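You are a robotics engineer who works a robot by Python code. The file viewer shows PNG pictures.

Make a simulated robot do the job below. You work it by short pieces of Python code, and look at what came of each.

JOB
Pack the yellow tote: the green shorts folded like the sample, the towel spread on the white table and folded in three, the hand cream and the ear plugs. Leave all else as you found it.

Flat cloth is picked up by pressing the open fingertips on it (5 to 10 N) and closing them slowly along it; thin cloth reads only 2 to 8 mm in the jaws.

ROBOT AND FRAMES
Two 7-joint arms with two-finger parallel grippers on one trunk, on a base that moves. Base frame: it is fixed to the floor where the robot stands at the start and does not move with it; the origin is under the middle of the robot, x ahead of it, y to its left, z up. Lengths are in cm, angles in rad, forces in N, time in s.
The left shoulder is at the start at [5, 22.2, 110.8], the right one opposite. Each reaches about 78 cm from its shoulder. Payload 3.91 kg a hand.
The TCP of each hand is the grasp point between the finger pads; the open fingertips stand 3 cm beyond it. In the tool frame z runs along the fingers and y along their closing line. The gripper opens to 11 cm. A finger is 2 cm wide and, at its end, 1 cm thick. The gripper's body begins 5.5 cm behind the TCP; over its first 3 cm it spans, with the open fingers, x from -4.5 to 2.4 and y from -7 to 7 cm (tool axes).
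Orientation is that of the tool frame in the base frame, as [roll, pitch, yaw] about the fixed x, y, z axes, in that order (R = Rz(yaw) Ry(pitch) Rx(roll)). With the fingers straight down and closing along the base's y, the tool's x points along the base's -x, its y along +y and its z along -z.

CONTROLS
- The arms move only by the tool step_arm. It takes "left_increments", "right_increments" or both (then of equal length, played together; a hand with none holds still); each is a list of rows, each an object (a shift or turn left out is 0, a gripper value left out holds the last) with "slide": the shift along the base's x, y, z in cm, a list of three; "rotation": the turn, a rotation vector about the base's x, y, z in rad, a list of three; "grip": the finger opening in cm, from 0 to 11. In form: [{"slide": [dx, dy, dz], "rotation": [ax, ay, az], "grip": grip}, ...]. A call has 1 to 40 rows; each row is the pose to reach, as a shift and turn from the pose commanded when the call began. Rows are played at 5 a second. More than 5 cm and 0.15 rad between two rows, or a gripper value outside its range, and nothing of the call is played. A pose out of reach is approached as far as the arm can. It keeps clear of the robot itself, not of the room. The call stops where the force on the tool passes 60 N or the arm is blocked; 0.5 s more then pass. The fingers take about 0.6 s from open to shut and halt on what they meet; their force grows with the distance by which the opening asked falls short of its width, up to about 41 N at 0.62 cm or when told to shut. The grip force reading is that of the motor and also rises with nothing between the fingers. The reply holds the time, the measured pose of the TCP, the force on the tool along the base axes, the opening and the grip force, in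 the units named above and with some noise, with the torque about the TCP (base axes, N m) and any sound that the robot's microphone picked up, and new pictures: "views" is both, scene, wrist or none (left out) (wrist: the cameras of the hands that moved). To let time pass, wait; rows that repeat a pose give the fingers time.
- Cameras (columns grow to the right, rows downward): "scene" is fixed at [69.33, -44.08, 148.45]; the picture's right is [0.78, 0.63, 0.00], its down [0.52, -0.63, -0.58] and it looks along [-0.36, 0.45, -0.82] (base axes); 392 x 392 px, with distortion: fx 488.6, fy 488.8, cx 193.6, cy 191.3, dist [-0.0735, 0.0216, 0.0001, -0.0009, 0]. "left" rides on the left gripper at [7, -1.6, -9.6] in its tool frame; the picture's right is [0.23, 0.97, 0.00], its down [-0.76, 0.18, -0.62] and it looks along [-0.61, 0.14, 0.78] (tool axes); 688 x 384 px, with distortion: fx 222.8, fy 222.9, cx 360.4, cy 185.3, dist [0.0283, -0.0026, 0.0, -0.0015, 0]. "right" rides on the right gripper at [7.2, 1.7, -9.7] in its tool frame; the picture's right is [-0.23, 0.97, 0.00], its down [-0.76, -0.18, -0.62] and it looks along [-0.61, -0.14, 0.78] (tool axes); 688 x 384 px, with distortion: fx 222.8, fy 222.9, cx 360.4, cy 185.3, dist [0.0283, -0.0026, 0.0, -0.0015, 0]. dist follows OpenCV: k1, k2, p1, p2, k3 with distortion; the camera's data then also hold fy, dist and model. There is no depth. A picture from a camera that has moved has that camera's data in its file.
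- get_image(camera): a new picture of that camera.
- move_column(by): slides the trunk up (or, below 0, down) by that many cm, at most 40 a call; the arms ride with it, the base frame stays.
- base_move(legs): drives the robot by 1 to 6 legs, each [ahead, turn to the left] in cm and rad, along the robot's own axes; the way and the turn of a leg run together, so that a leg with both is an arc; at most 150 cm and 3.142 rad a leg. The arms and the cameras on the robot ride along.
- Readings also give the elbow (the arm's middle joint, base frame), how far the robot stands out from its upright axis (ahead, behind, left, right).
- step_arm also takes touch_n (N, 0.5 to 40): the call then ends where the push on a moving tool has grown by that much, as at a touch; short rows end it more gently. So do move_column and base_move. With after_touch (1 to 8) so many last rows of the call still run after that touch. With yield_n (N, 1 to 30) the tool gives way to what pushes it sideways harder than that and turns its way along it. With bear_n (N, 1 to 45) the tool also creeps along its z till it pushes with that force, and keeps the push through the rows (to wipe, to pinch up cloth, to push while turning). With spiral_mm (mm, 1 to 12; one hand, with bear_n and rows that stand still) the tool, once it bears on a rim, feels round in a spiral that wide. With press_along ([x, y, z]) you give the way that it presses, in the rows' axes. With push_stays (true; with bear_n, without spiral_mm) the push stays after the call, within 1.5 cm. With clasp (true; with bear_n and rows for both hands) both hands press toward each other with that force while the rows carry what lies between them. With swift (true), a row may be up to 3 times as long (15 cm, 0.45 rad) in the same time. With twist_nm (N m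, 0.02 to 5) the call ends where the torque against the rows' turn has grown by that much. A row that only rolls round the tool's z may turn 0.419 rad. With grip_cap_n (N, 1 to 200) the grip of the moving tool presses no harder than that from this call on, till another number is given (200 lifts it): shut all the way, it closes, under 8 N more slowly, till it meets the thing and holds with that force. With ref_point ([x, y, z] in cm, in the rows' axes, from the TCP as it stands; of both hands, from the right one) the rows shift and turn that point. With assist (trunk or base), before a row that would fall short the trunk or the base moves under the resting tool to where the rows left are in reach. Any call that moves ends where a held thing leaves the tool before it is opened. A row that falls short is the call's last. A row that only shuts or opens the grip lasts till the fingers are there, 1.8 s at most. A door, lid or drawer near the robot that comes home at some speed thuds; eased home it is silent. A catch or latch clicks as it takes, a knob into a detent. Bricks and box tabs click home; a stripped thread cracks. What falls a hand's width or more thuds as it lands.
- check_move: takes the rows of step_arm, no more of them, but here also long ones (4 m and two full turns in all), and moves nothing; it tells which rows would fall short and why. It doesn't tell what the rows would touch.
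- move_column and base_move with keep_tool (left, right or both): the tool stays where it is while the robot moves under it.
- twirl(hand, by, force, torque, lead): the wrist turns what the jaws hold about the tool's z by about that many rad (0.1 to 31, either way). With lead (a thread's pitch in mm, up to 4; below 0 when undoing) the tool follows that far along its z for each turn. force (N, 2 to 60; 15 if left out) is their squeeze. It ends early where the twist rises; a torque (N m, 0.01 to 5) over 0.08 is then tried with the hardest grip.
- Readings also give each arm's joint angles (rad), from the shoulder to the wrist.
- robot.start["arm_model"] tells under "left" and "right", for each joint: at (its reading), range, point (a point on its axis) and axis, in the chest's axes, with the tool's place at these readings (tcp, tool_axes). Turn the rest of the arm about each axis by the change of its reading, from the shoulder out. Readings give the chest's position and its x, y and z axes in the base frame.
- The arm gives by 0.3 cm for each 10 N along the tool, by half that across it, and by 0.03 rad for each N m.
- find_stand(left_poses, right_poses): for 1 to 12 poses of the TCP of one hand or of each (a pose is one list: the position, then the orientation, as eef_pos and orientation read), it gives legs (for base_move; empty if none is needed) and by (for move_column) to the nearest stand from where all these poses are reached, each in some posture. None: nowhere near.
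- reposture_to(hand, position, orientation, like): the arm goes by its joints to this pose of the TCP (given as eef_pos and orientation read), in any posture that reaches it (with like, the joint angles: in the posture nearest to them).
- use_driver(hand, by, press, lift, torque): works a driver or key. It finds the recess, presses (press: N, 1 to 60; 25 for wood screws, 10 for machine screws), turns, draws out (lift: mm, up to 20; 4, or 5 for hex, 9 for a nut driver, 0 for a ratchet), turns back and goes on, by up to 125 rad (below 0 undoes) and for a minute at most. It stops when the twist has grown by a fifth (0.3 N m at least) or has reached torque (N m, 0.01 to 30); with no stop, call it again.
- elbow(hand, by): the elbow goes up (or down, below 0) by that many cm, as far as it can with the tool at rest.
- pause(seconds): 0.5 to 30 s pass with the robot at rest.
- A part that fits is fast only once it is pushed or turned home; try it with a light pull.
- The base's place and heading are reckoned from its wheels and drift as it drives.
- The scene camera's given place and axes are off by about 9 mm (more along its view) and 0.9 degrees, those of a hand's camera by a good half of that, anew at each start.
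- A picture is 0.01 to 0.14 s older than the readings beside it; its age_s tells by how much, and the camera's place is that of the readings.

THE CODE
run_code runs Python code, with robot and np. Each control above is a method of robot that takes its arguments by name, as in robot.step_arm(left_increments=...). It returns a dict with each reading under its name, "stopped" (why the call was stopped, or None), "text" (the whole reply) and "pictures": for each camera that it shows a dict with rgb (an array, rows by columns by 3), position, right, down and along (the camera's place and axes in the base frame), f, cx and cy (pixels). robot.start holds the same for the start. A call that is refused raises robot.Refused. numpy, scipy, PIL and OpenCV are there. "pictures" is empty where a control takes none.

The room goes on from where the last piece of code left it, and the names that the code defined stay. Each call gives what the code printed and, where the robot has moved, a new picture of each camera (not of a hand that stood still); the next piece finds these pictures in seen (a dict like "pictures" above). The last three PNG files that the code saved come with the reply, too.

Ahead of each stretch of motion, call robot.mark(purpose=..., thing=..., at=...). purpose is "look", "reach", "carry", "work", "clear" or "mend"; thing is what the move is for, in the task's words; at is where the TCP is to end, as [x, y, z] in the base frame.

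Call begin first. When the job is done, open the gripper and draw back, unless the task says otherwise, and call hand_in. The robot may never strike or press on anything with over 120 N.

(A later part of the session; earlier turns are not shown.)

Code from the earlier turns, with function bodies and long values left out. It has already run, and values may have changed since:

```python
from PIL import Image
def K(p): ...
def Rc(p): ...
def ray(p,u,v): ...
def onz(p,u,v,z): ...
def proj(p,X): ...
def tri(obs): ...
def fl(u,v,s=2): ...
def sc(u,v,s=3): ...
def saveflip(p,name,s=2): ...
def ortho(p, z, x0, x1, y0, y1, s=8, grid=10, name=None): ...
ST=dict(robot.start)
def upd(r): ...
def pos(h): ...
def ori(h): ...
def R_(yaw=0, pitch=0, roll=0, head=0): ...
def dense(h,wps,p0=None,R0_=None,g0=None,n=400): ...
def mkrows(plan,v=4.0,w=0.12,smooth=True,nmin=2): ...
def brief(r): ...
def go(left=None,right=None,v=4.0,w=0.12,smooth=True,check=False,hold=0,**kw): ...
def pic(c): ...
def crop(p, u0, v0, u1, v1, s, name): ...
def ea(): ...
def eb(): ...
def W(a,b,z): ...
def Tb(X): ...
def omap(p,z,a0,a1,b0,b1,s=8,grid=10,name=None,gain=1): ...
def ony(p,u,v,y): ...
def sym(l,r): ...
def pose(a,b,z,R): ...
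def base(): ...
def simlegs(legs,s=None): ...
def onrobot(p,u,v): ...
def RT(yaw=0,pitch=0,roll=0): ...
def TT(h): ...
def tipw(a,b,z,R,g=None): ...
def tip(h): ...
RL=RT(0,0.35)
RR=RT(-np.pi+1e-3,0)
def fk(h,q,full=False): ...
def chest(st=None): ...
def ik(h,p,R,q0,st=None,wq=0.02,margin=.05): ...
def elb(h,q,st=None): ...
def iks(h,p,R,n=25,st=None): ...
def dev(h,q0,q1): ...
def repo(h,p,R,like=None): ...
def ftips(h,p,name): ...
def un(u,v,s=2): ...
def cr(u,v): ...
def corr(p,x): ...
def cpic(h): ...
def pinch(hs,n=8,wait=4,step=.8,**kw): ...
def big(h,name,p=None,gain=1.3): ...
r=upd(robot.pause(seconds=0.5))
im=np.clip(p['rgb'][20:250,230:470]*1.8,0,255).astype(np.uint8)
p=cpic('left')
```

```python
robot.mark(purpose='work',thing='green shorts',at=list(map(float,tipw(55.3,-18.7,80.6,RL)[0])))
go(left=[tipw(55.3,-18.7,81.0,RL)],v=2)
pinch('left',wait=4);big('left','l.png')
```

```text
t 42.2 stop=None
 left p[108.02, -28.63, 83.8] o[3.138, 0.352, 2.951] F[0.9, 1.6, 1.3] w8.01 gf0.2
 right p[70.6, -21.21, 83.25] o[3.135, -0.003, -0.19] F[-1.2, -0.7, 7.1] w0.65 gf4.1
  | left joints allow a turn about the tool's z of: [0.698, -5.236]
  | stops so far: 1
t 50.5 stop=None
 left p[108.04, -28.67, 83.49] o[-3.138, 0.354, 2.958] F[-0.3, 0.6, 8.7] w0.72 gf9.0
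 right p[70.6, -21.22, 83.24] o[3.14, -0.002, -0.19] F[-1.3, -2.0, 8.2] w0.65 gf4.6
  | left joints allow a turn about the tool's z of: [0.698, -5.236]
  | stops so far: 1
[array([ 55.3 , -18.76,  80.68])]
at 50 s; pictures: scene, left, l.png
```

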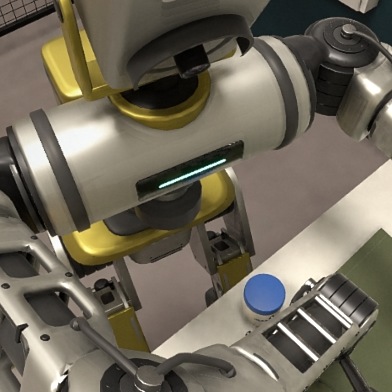

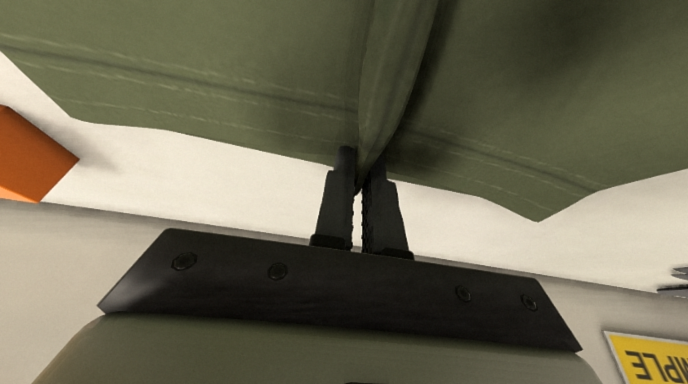

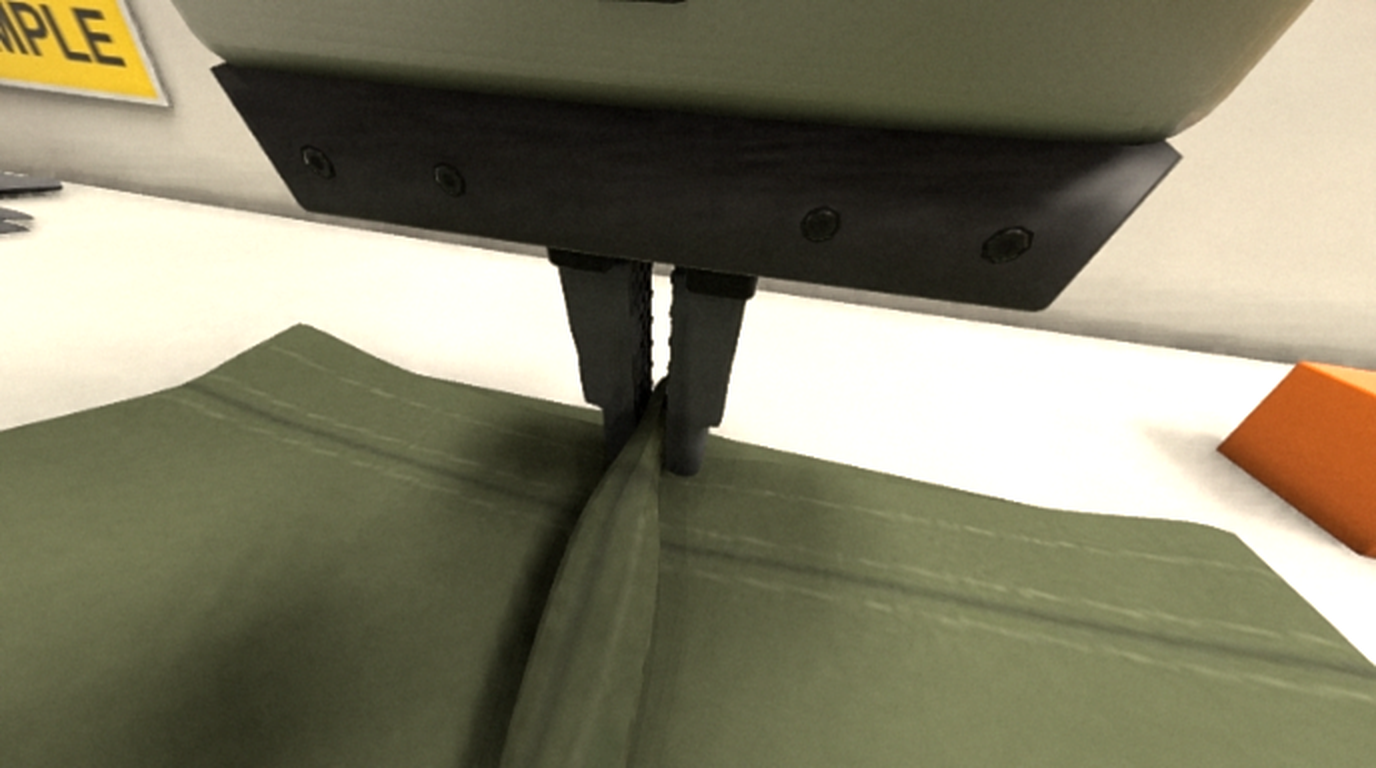

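```python
robot.mark(purpose='work',thing='green shorts',at=list(map(float,W(55,-18.7,95))))
go(left=[tipw(56.3,-18.7,91,RL,0)],right=[tipw(17,-18.6,90.7,RR,0)],v=2) if False else None
def go2(left=None,right=None,**kw):
    # rows with the grip held shut throughout
    plan={h:w for h,w in(('left',left),('right',right)) if w is not None}
    rows=mkrows({h:[(x[0],x[1]) for x in w] for h,w in plan.items()},kw.pop('v',3.0),kw.pop('w',.1),kw.pop('smooth',True))
    hold=kw.pop('hold',0)
    for k in rows:
        rows[k]+=[dict(rows[k][-1]) for _ in range(hold)]
        for row in rows[k]: row['grip']=0.0
    if kw.pop('check',False):
        r=robot.check_move(**rows);print(len(next(iter(rows.values()))),'rows;',r['text']);return r
    r=upd(robot.step_arm(**rows,**kw));brief(r);print('tips',tip('left'),tip('right'));return r
go2(left=[tipw(56.3,-18.7,91,RL)],right=[tipw(17,-18.6,90.7,RR)],v=2)
big('left','l.png');big('right','r.png')
```

```text
t 52.2 stop=None
 left p[109.06, -28.69, 93.32] o[-3.14, 0.347, 2.948] F[-1.9, 1.3, -3.4] w0.66 gf7.1
 right p[71.42, -21.43, 93.4] o[-3.141, 0.0, -0.19] F[0.8, -0.9, -3.2] w0.14 gf39.4
  | left joints allow a turn about the tool's z of: [0.524, -5.411]
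  | right joints allow a turn about the tool's z of: [1.92, -4.538]
  | stops so far: 1
tips [ 56.29 -18.6   90.5 ] [ 16.93 -18.56  90.4 ]
at 52 s; pictures: scene, right, left, l.png, r.png
```

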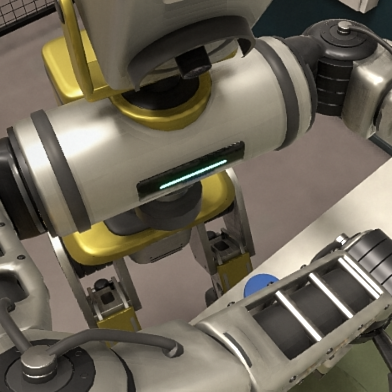

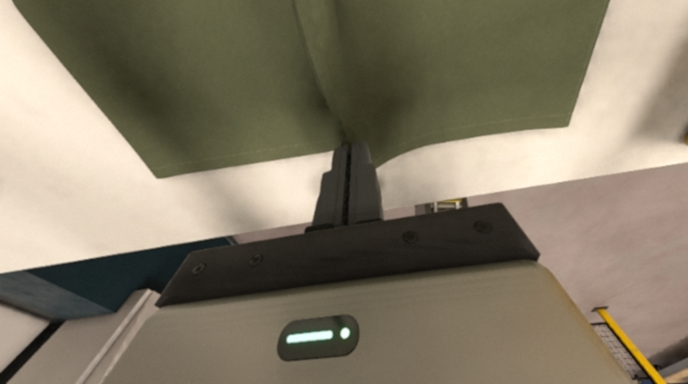

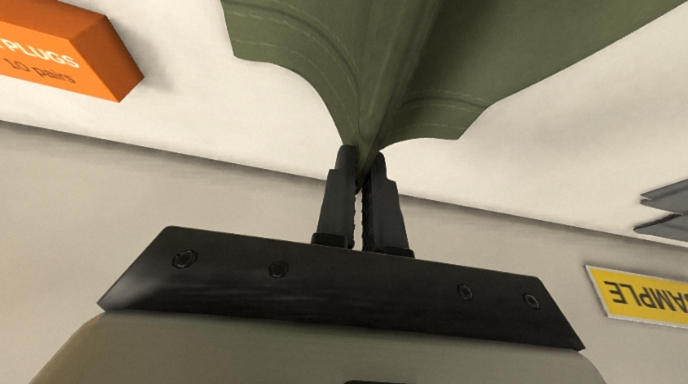

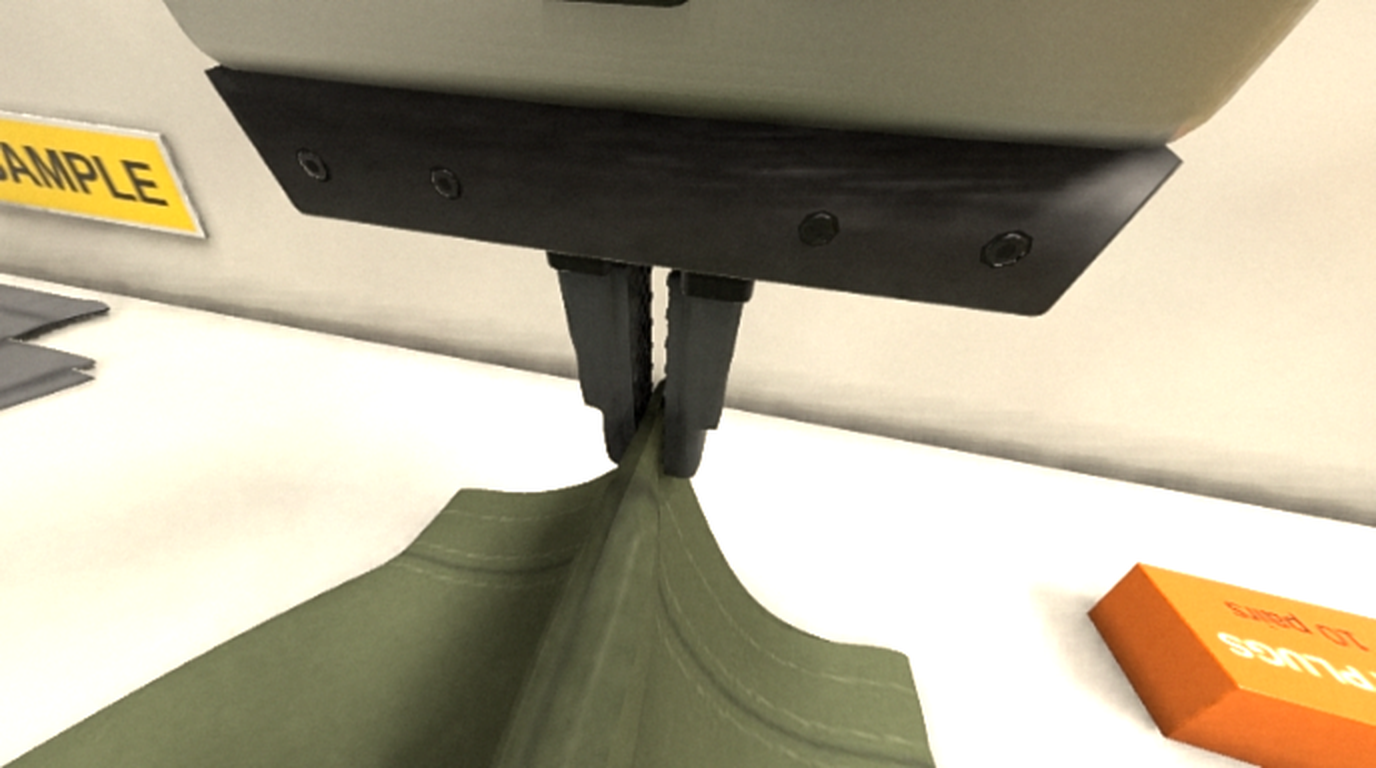

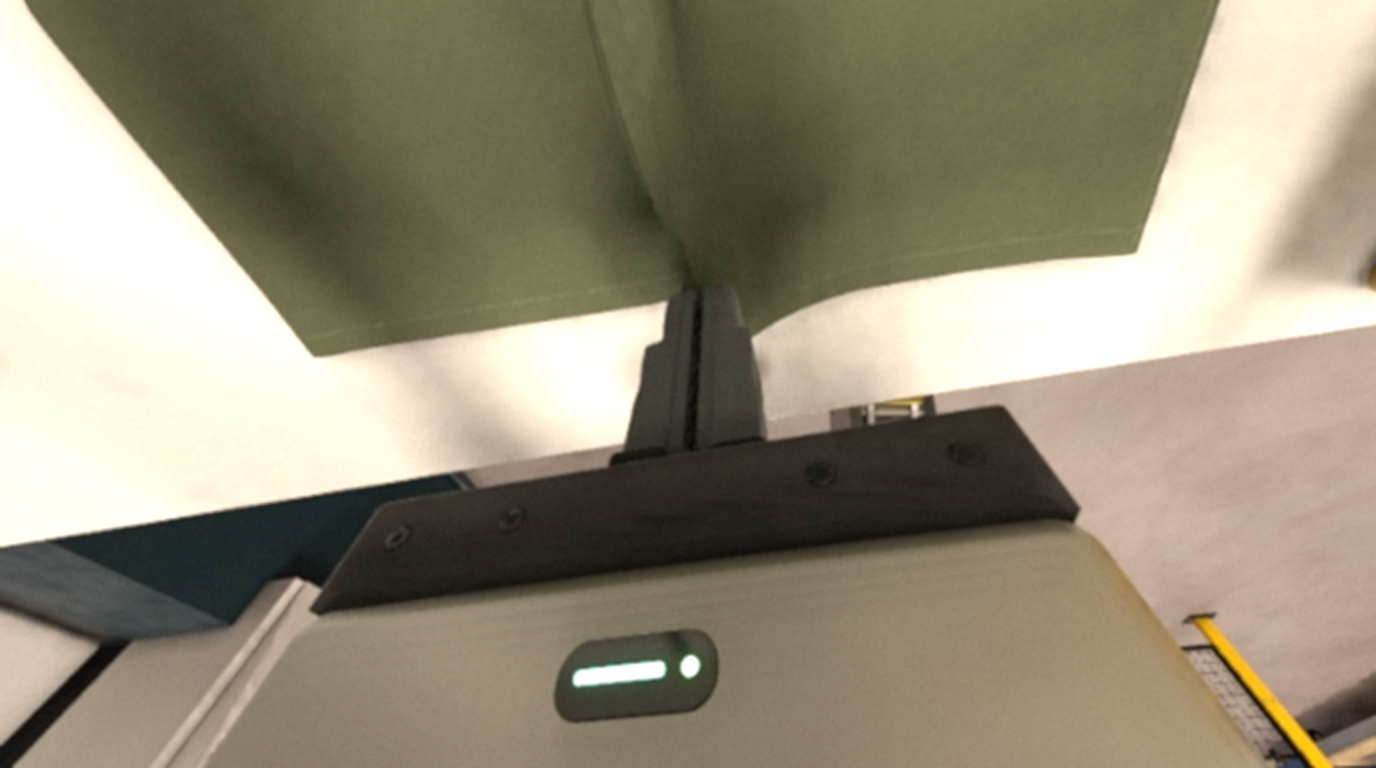

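```python
R6=cpic('right');L6=cpic('left')
im=np.clip(R6['rgb'][0:230,230:470]*1.8,0,255).astype(np.uint8)
Image.fromarray(im).resize((1200,1150),Image.LANCZOS).save('r.png')
a=omap(L6,80.3,40,66,-55,18,s=16,grid=5);b=omap(R6,80.3,0,34,-55,18,s=16,grid=5,gain=1.3)
Image.fromarray(np.vstack([a,b])).save('a.png')
```

```text
at 52 s; pictures: r.png, a.png
```

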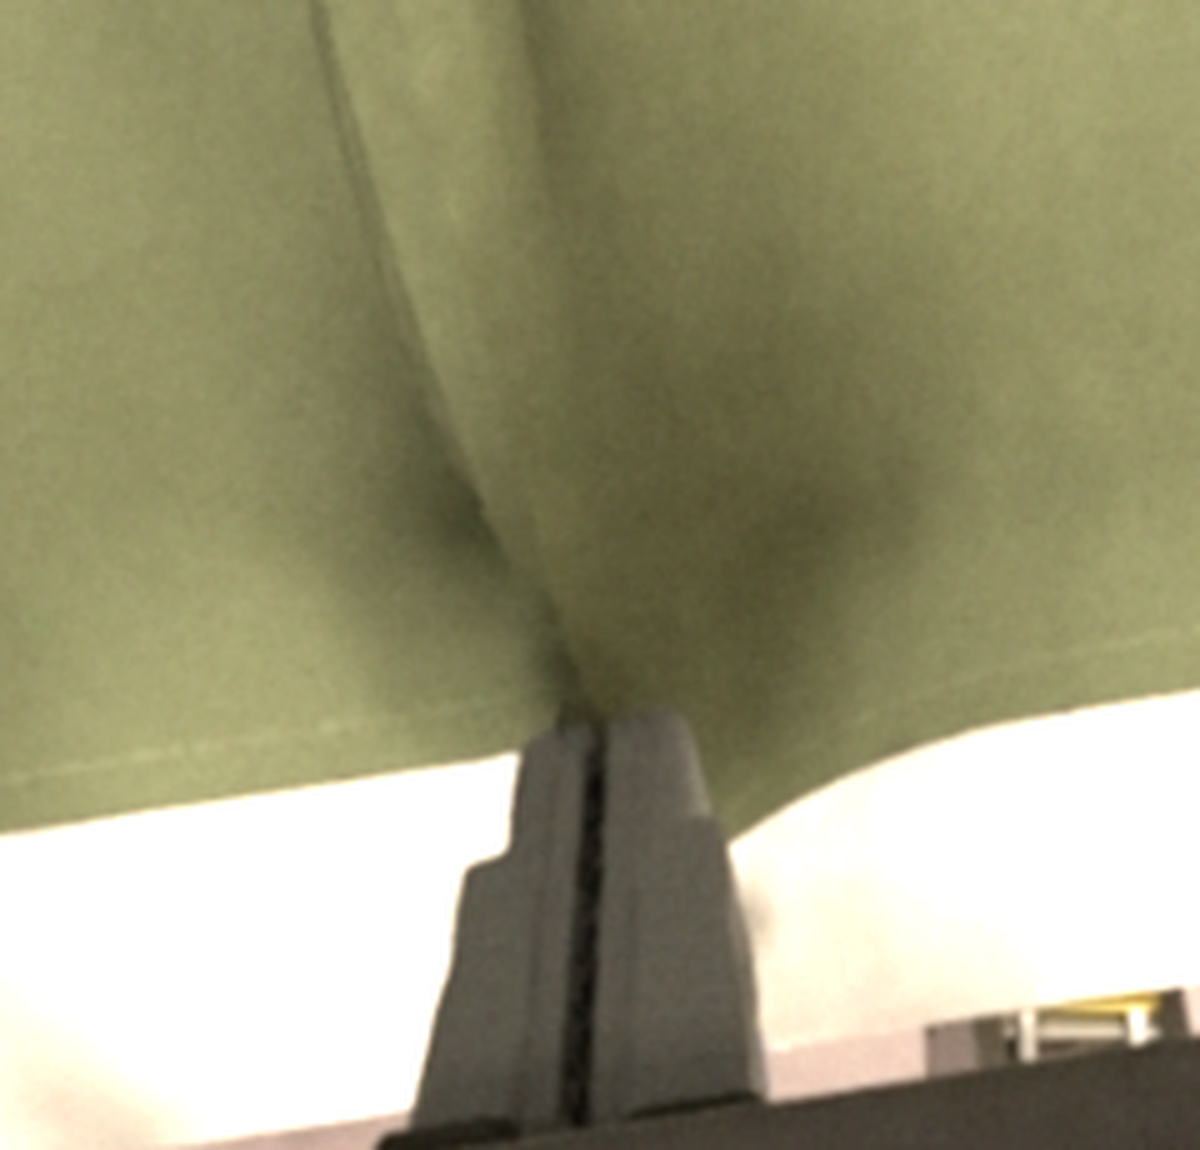

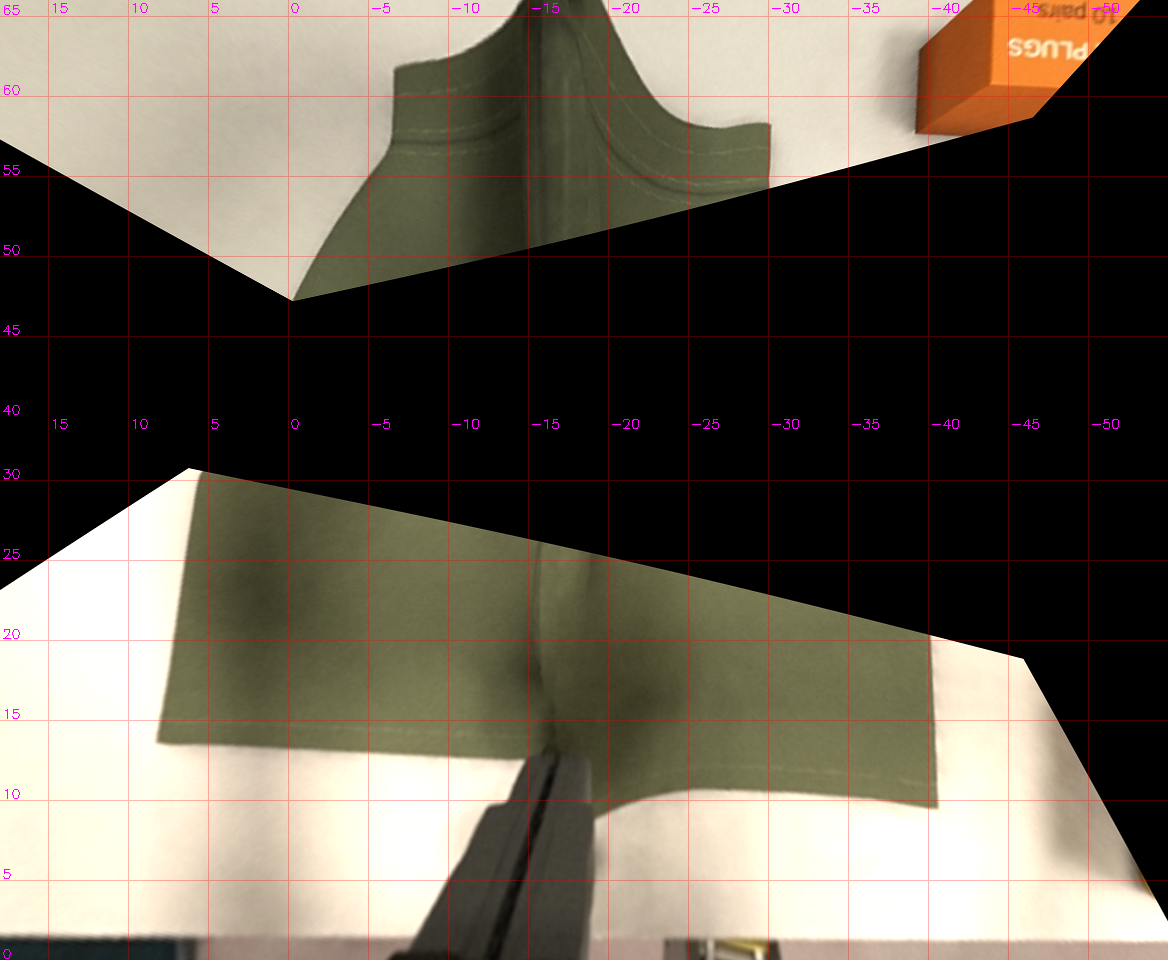

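```python
robot.mark(purpose='mend',thing='green shorts',at=list(map(float,W(12.5,-36,88))))
rw=[tipw(16.5,-20.5,85,RR,0.14),tipw(16,-22,85,RR,5),tipw(14,-30,87,RR,6),tipw(12.5,-36,85.5,RR,6)]
c=go(right=rw,v=2.5,check=True)
rows=mkrows({'right':[(w[0],w[1]) for w in rw]},2.5)['right_increments']
for i,row in enumerate(rows): print(np.round(row['slide'],1))
```

```text
10 rows; every row is in reach
[-0.  -0.1 -1.9]
[-0.4 -0.9 -4.6]
[-0.9 -2.1 -5.4]
[-2.1 -4.3 -5.3]
[-3.2 -6.5 -4.6]
[-4.1 -8.7 -3.8]
[ -5.1 -10.9  -3.4]
[ -6.1 -13.   -3.7]
[ -7.1 -15.2  -4.4]
[ -7.6 -16.3  -4.9]
at 52 s; pictures: scene
```

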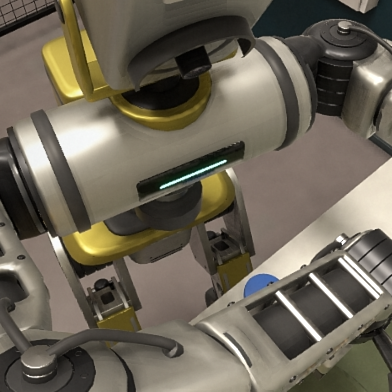

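```python
rw=[tipw(16.5,-18.6,90.6,RR,3),tipw(15,-26,90,RR,6),tipw(12.5,-36,85.5,RR,6)]
rows=mkrows({'right':rw},3.0)
rows['right_increments']=[{'slide':[0,0,0],'grip':3.0}]+[dict(r,grip=max(3.0,r['grip'])) for r in rows['right_increments']]
r=upd(robot.step_arm(**rows));brief(r)
R7=cpic('right');big('right','r.png',R7)
omap(R7,80.3,0,30,-58,10,s=18,grid=2,gain=1.2,name='a.png')
```

```text
t 54.9 stop=None
 left p[109.05, -28.7, 93.27] o[-3.14, 0.347, 2.948] F[-1.4, 0.6, -0.5] w0.66 gf6.4
 right p[63.76, -37.73, 88.47] o[-3.14, -0.002, -0.19] F[-0.9, 0.6, -0.4] w6.04 gf0.2
  | right joints allow a turn about the tool's z of: [1.571, -4.363]
  | stops so far: 1
at 55 s; pictures: scene, right, r.png, a.png
```

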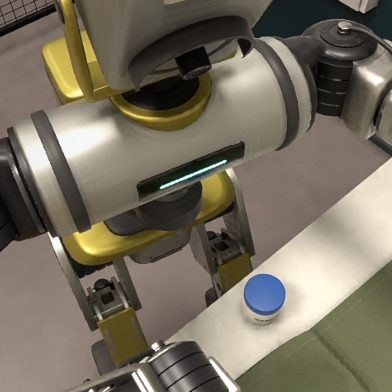

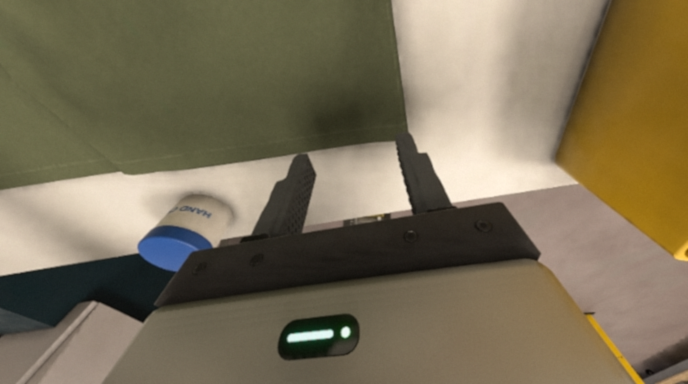

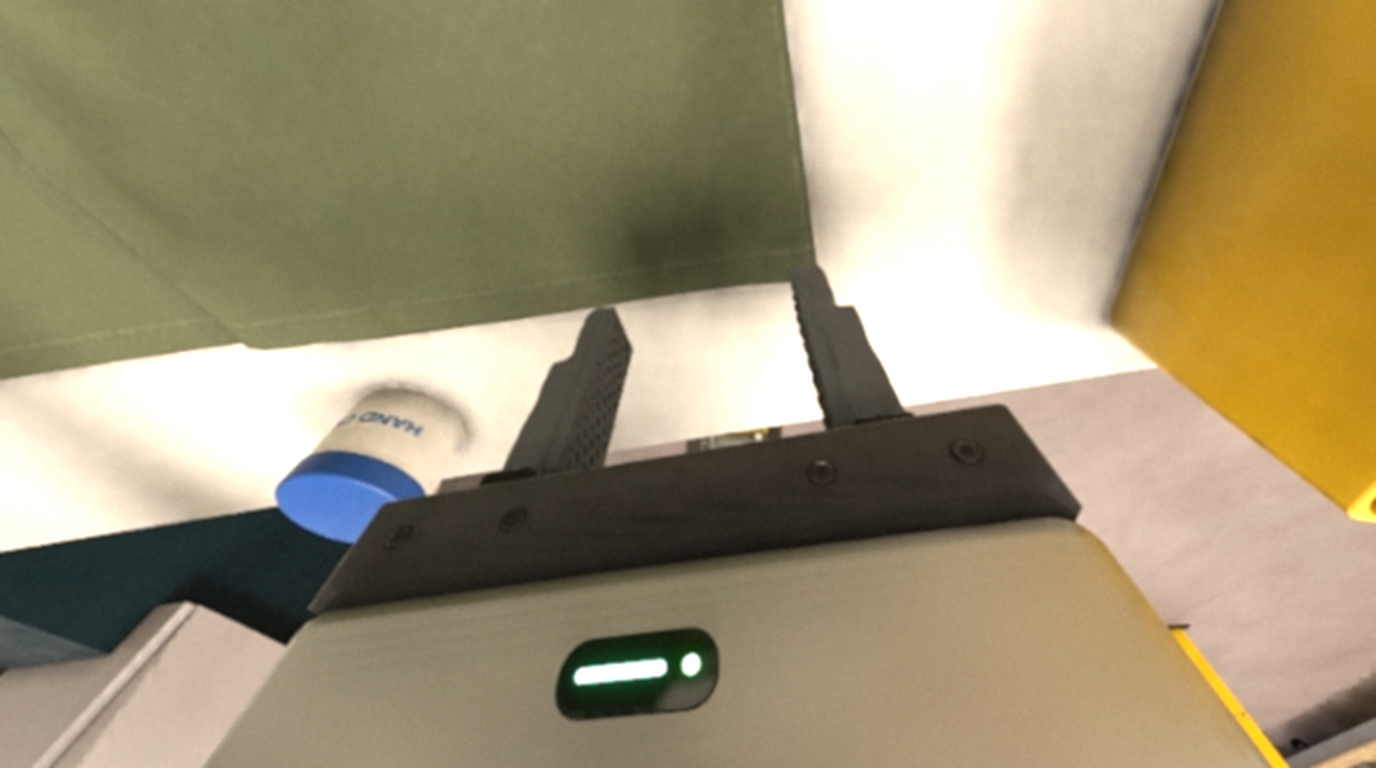

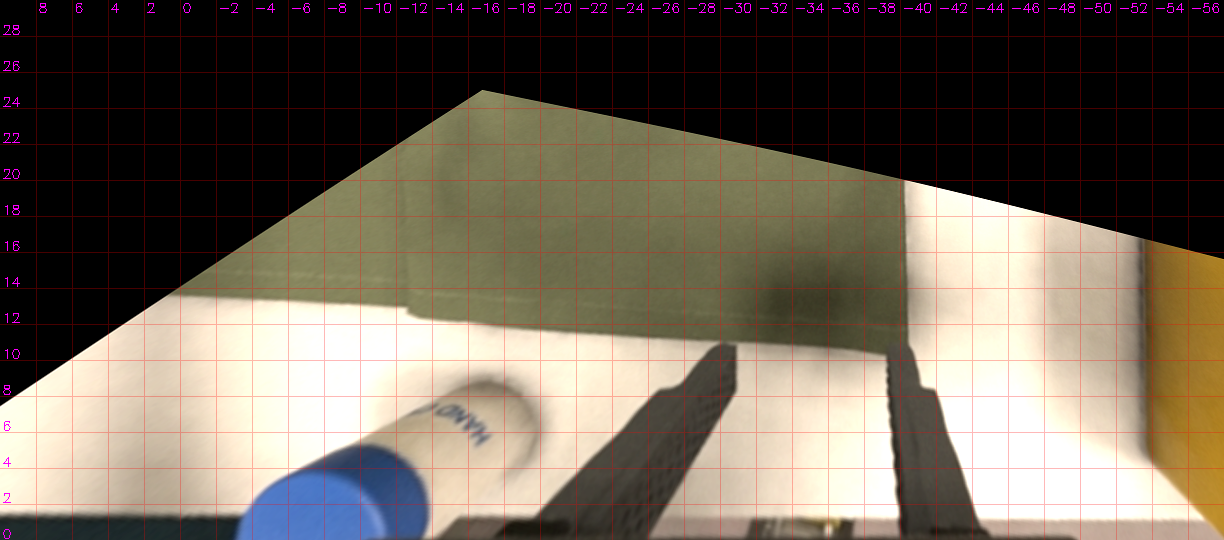

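```python
robot.mark(purpose='reach',thing='green shorts',at=list(map(float,W(12.7,-36,83.4))))
go(right=[tipw(12.7,-36.0,80.6,RR)],v=2.5)
pinch('right',wait=3,step=.7);big('right','r.png')
```

```text
t 56.0 stop=None
 left p[109.04, -28.71, 93.25] o[-3.14, 0.347, 2.948] F[-1.8, 1.3, -0.5] w0.66 gf6.8
 right p[63.97, -37.8, 83.54] o[3.14, 0.002, -0.189] F[-1.3, 0.9, -0.7] w6.04 gf0.0
  | right joints allow a turn about the tool's z of: [1.396, -4.538]
  | stops so far: 1
t 59.7 stop=None
 left p[109.02, -28.69, 93.27] o[-3.14, 0.347, 2.948] F[0.0, 0.2, -1.5] w0.66 gf6.5
 right p[64.05, -37.65, 83.29] o[-3.14, 0.002, -0.19] F[1.2, 0.6, 6.3] w0.88 gf25.5
  | right joints allow a turn about the tool's z of: [1.396, -4.538]
  | stops so far: 1
[array([ 12.75, -35.88,  80.29])]
at 60 s; pictures: scene, right, r.png
```

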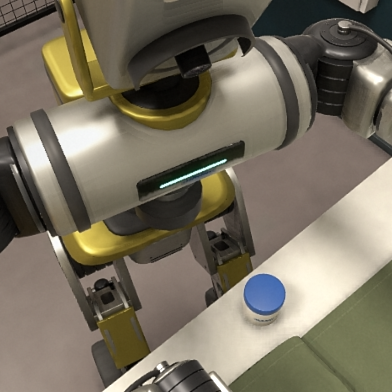

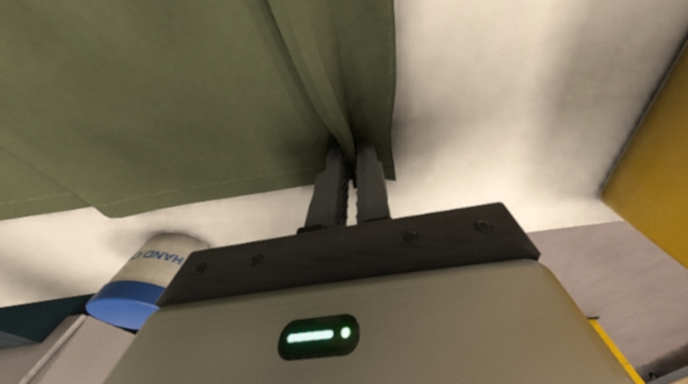

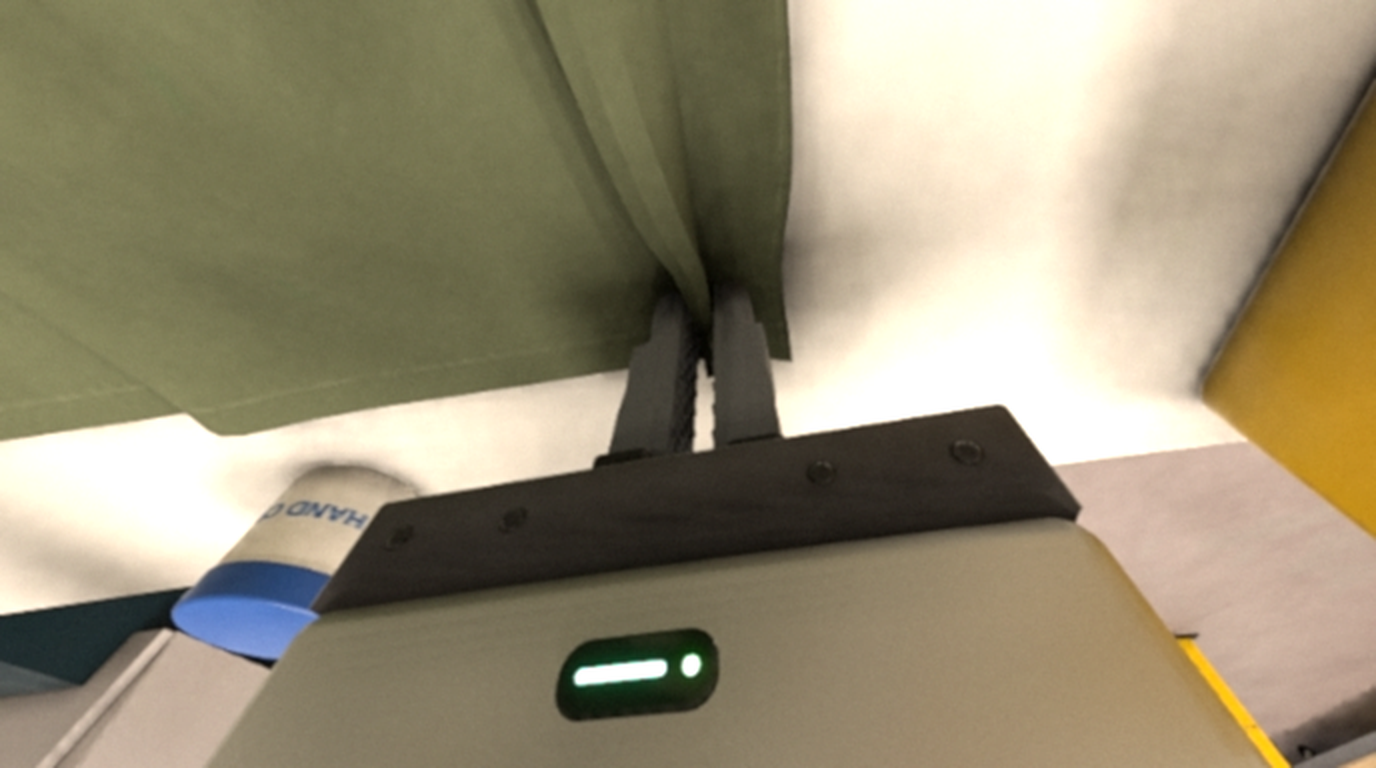

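```python
RL2=RT(-0.1,0.42)
robot.mark(purpose='mend',thing='green shorts',at=list(map(float,W(56,-14,86))))
go2(left=[tipw(56.0,-14.3,83.3,RL)],v=2)
lw=[tipw(55.5,-14.5,88,RL,6),tipw(54.5,-21,88.5,RL2,6),tipw(54,-25.5,85.5,RL2,6)]
c=go(left=lw,check=True)
if 'every row' in c['text']:
    robot.mark(purpose='reach',thing='green shorts',at=list(map(float,lw[-1][0])))
    rows=mkrows({'left':lw},3.0)
    rows['left_increments']=[{'slide':[0,0,0],'grip':3.0}]+[dict(r,grip=max(3.0,r['grip'])) for r in rows['left_increments']]
    r=upd(robot.step_arm(**rows));brief(r)
    L7=cpic('left');big('left','l.png',L7)
    omap(L7,80.4,40,66,-48,4,s=22,grid=2,gain=1.2,name='a.png')
```

```text
t 61.4 stop=None
 left p[109.65, -24.4, 86.15] o[-3.14, 0.349, 2.948] F[-1.4, -0.4, 0.7] w0.66 gf6.4
 right p[64.05, -37.65, 83.28] o[3.142, 0.002, -0.19] F[-0.1, -0.3, 6.4] w0.88 gf25.3
  | left joints allow a turn about the tool's z of: [0.698, -5.411]
  | stops so far: 1
tips [ 56.06 -14.27  83.33] [ 12.75 -35.89  80.28]
6 rows; every row is in reach
t 63.7 stop=None
 left p[105.28, -35.1, 88.24] o[3.087, 0.417, 2.845] F[-1.5, 2.8, 0.9] w5.97 gf0.1
 right p[64.06, -37.64, 83.28] o[3.142, 0.002, -0.19] F[-0.1, -0.1, 6.4] w0.87 gf25.1
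  | left joints allow a turn about the tool's z of: [0.698, -5.236]
  | stops so far: 1
at 64 s; pictures: scene, left, l.png, a.png
```

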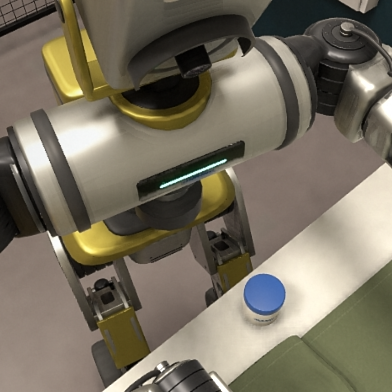

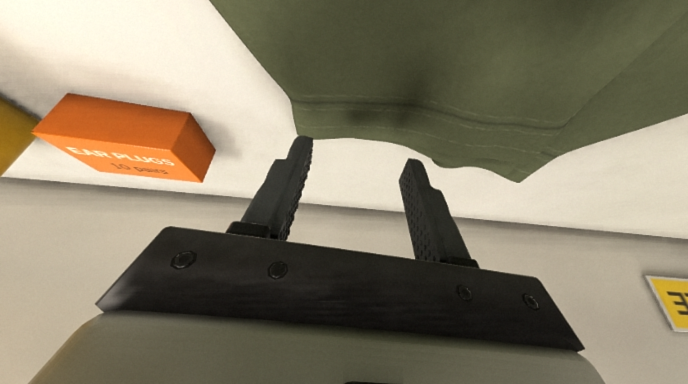

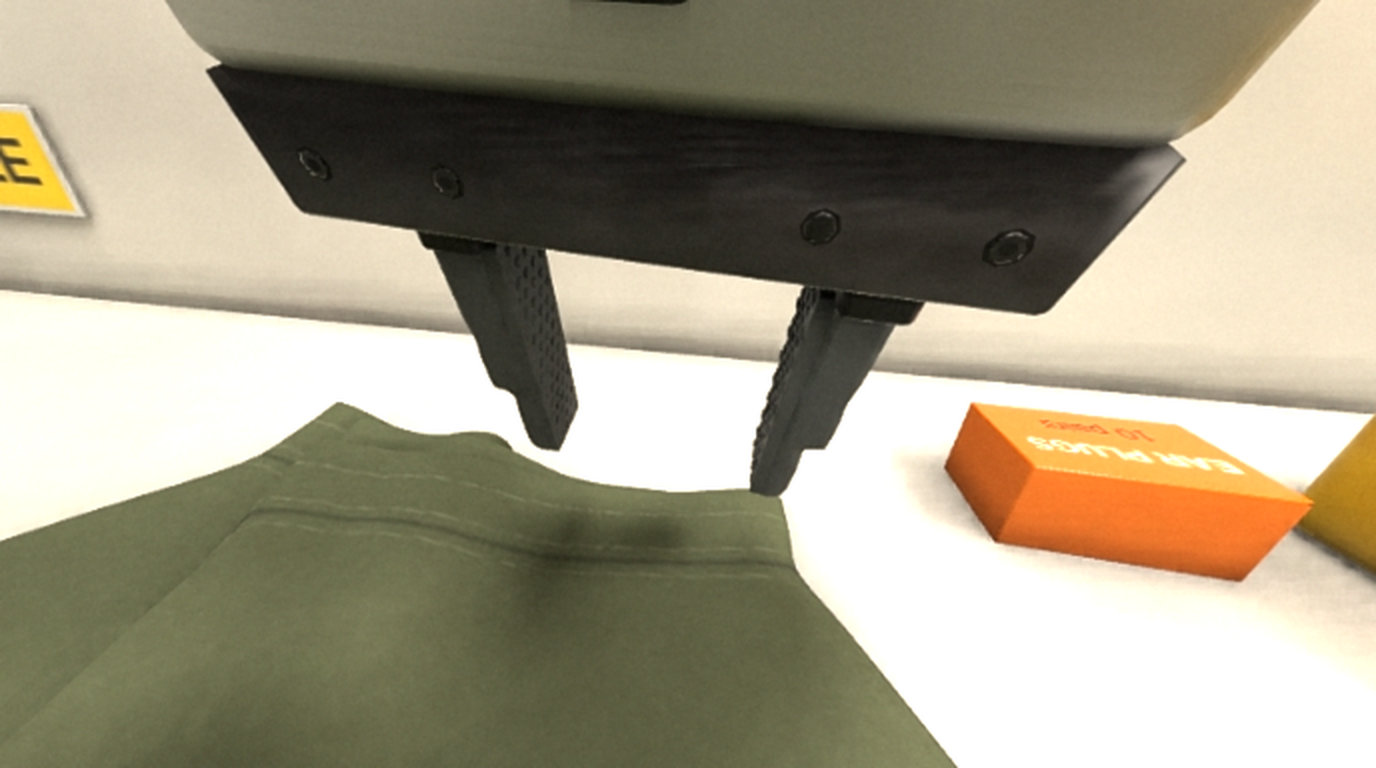

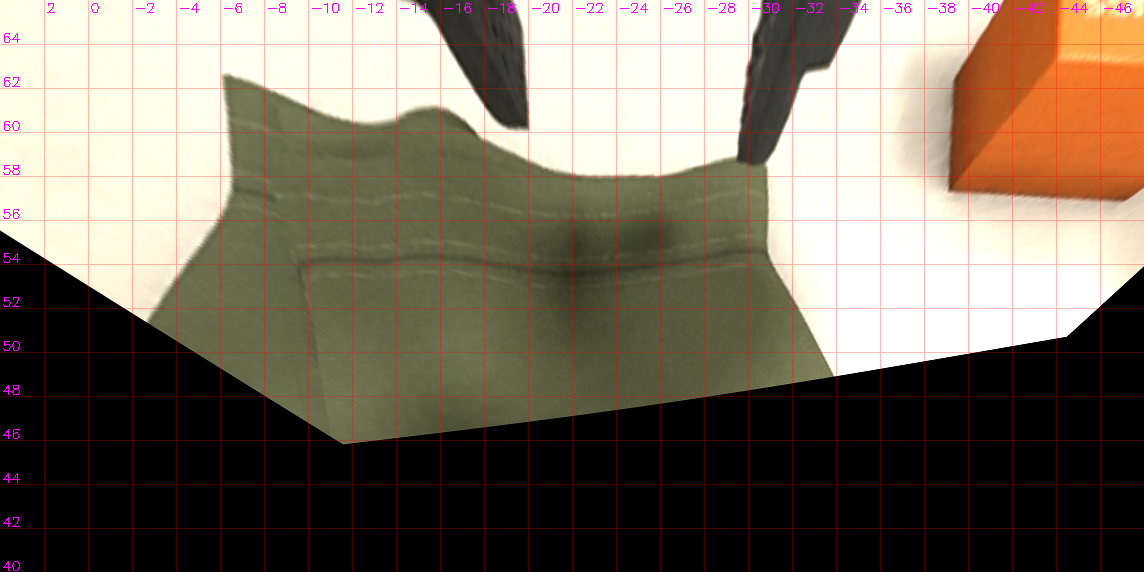

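```python
RL2=RT(0,0.42)
lw=[tipw(55.3,-26.5,81.1,RL2)]
c=go(left=lw,check=True)
if 'every row' in c['text']:
    robot.mark(purpose='reach',thing='green shorts',at=list(map(float,lw[-1][0])))
    go(left=lw,v=2.5)
    pinch('left',wait=3,step=.7);big('left','l.png');print(ST['left_joint angles'],ST['right_joint angles'])
```

```text
3 rows; every row is in reach
t 64.7 stop=None
 left p[106.43, -36.14, 83.82] o[3.142, 0.422, 2.948] F[-0.4, 1.3, 1.4] w5.97 gf0.0
 right p[64.06, -37.64, 83.29] o[3.142, 0.002, -0.19] F[-0.1, 0.3, 6.4] w0.87 gf25.0
  | left joints allow a turn about the tool's z of: [0.698, -5.236]
  | stops so far: 1
t 73.3 stop=None
 left p[106.35, -36.31, 83.45] o[-3.14, 0.426, 2.946] F[-0.8, 0.3, 8.0] w0.9 gf17.5
 right p[64.04, -37.65, 83.29] o[3.142, 0.0, -0.19] F[1.1, 1.2, 6.6] w0.87 gf25.0
  | left joints allow a turn about the tool's z of: [0.698, -5.236]
  | stops so far: 1
[array([ 55.28, -26.59,  80.72])]
[1.45, 0.021, -1.787, 0.595, -1.801, 1.068, -2.217] [1.908, 0.424, -2.255, 2.272, -1.674, 0.963, 1.541]
at 73 s; pictures: scene, left, l.png
```

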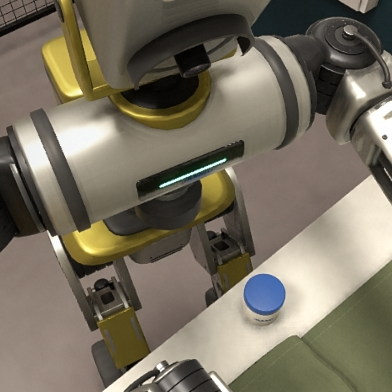

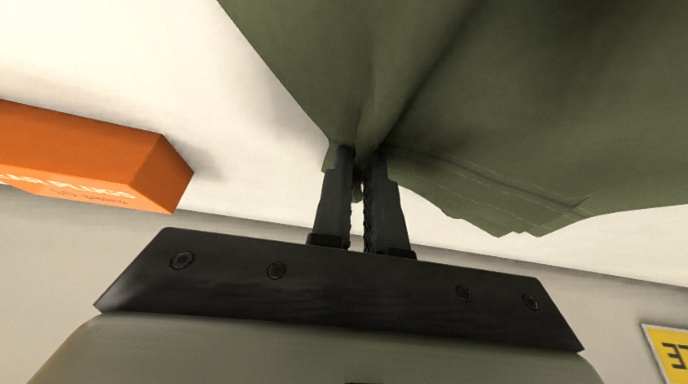

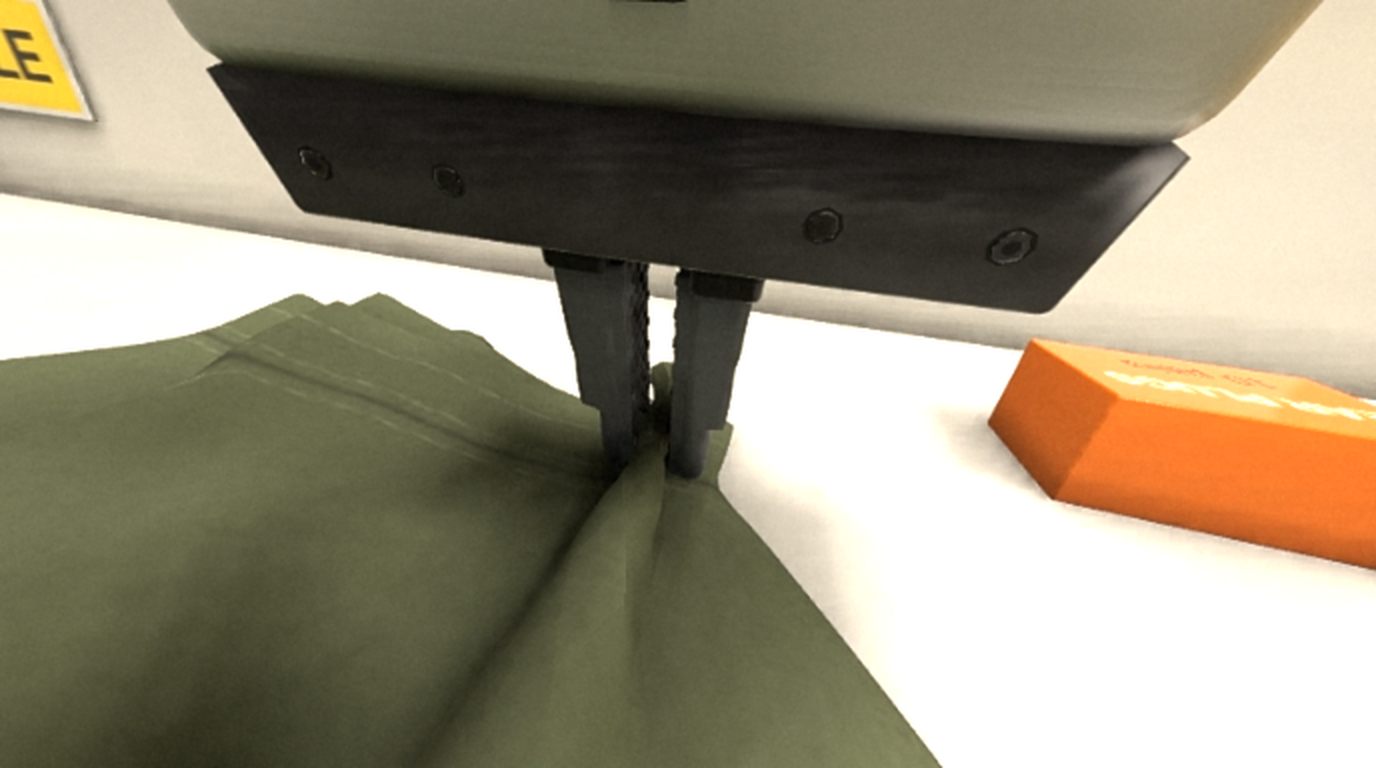

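```python
Z=80.3
lw=[tipw(55.8,-27,Z+9,RT(0,.55)),tipw(56.3,-28.5,Z+16,RT(0,.7)),tipw(57,-31,Z+11.5,RT(0,.78))]
rw=[tipw(13.4,-36.5,Z+9.5,RR),tipw(14.2,-37.5,Z+18.5,RR),tipw(15,-39,Z+19,RR)]
lw2=[tipw(57.3,-26,Z+12,RT(0,.75,-.1)),tipw(57.5,-18.5,Z+9,RT(0,.7,-.35)),tipw(57.5,-14,Z+2.8,RT(0,.65,-.55))]
rw2=[tipw(15.3,-25,Z+23,RR),tipw(15.6,-11,Z+18,RT(-np.pi+1e-3,0,.25)),tipw(15.8,-8,Z+12,RT(-np.pi+1e-3,0,.4))]
c=go2(left=lw+lw2,right=rw+rw2,check=True,v=3)
c=go2(left=lw,right=rw,check=True,v=2.5)
if 'every row' in c['text']:
    robot.mark(purpose='work',thing='green shorts',at=list(map(float,lw[-1][0])))
    go2(left=lw,right=rw,v=2.5)
    L8=cpic('left');R8=cpic('right');big('left','l.png',L8);big('right','r.png',R8)
    a=omap(L8,80.3,40,70,-55,18,s=16,grid=5);b=omap(R8,80.3,0,34,-55,18,s=16,grid=5,gain=1.3)
    Image.fromarray(np.vstack([a,b])).save('a.png')
```

```text
22 rows; every row is in reach
11 rows; every row is in reach
t 76.0 stop=None
 left p[106.35, -40.71, 93.49] o[-3.136, 0.771, 2.957] F[-2.0, 1.9, 1.9] w0.88 gf17.2
 right p[65.61, -41.26, 101.94] o[3.142, 0.004, -0.19] F[0.8, 2.1, -3.3] w0.62 gf15.3
  | left joints allow a turn about the tool's z of: [1.222, -5.061]
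  | right joints allow a turn about the tool's z of: [2.269, -4.189]
  | stops so far: 1
tips [ 56.96 -30.91  91.34] [ 14.96 -39.14  98.94]
at 76 s; pictures: scene, right, left, l.png, r.png, a.png
```

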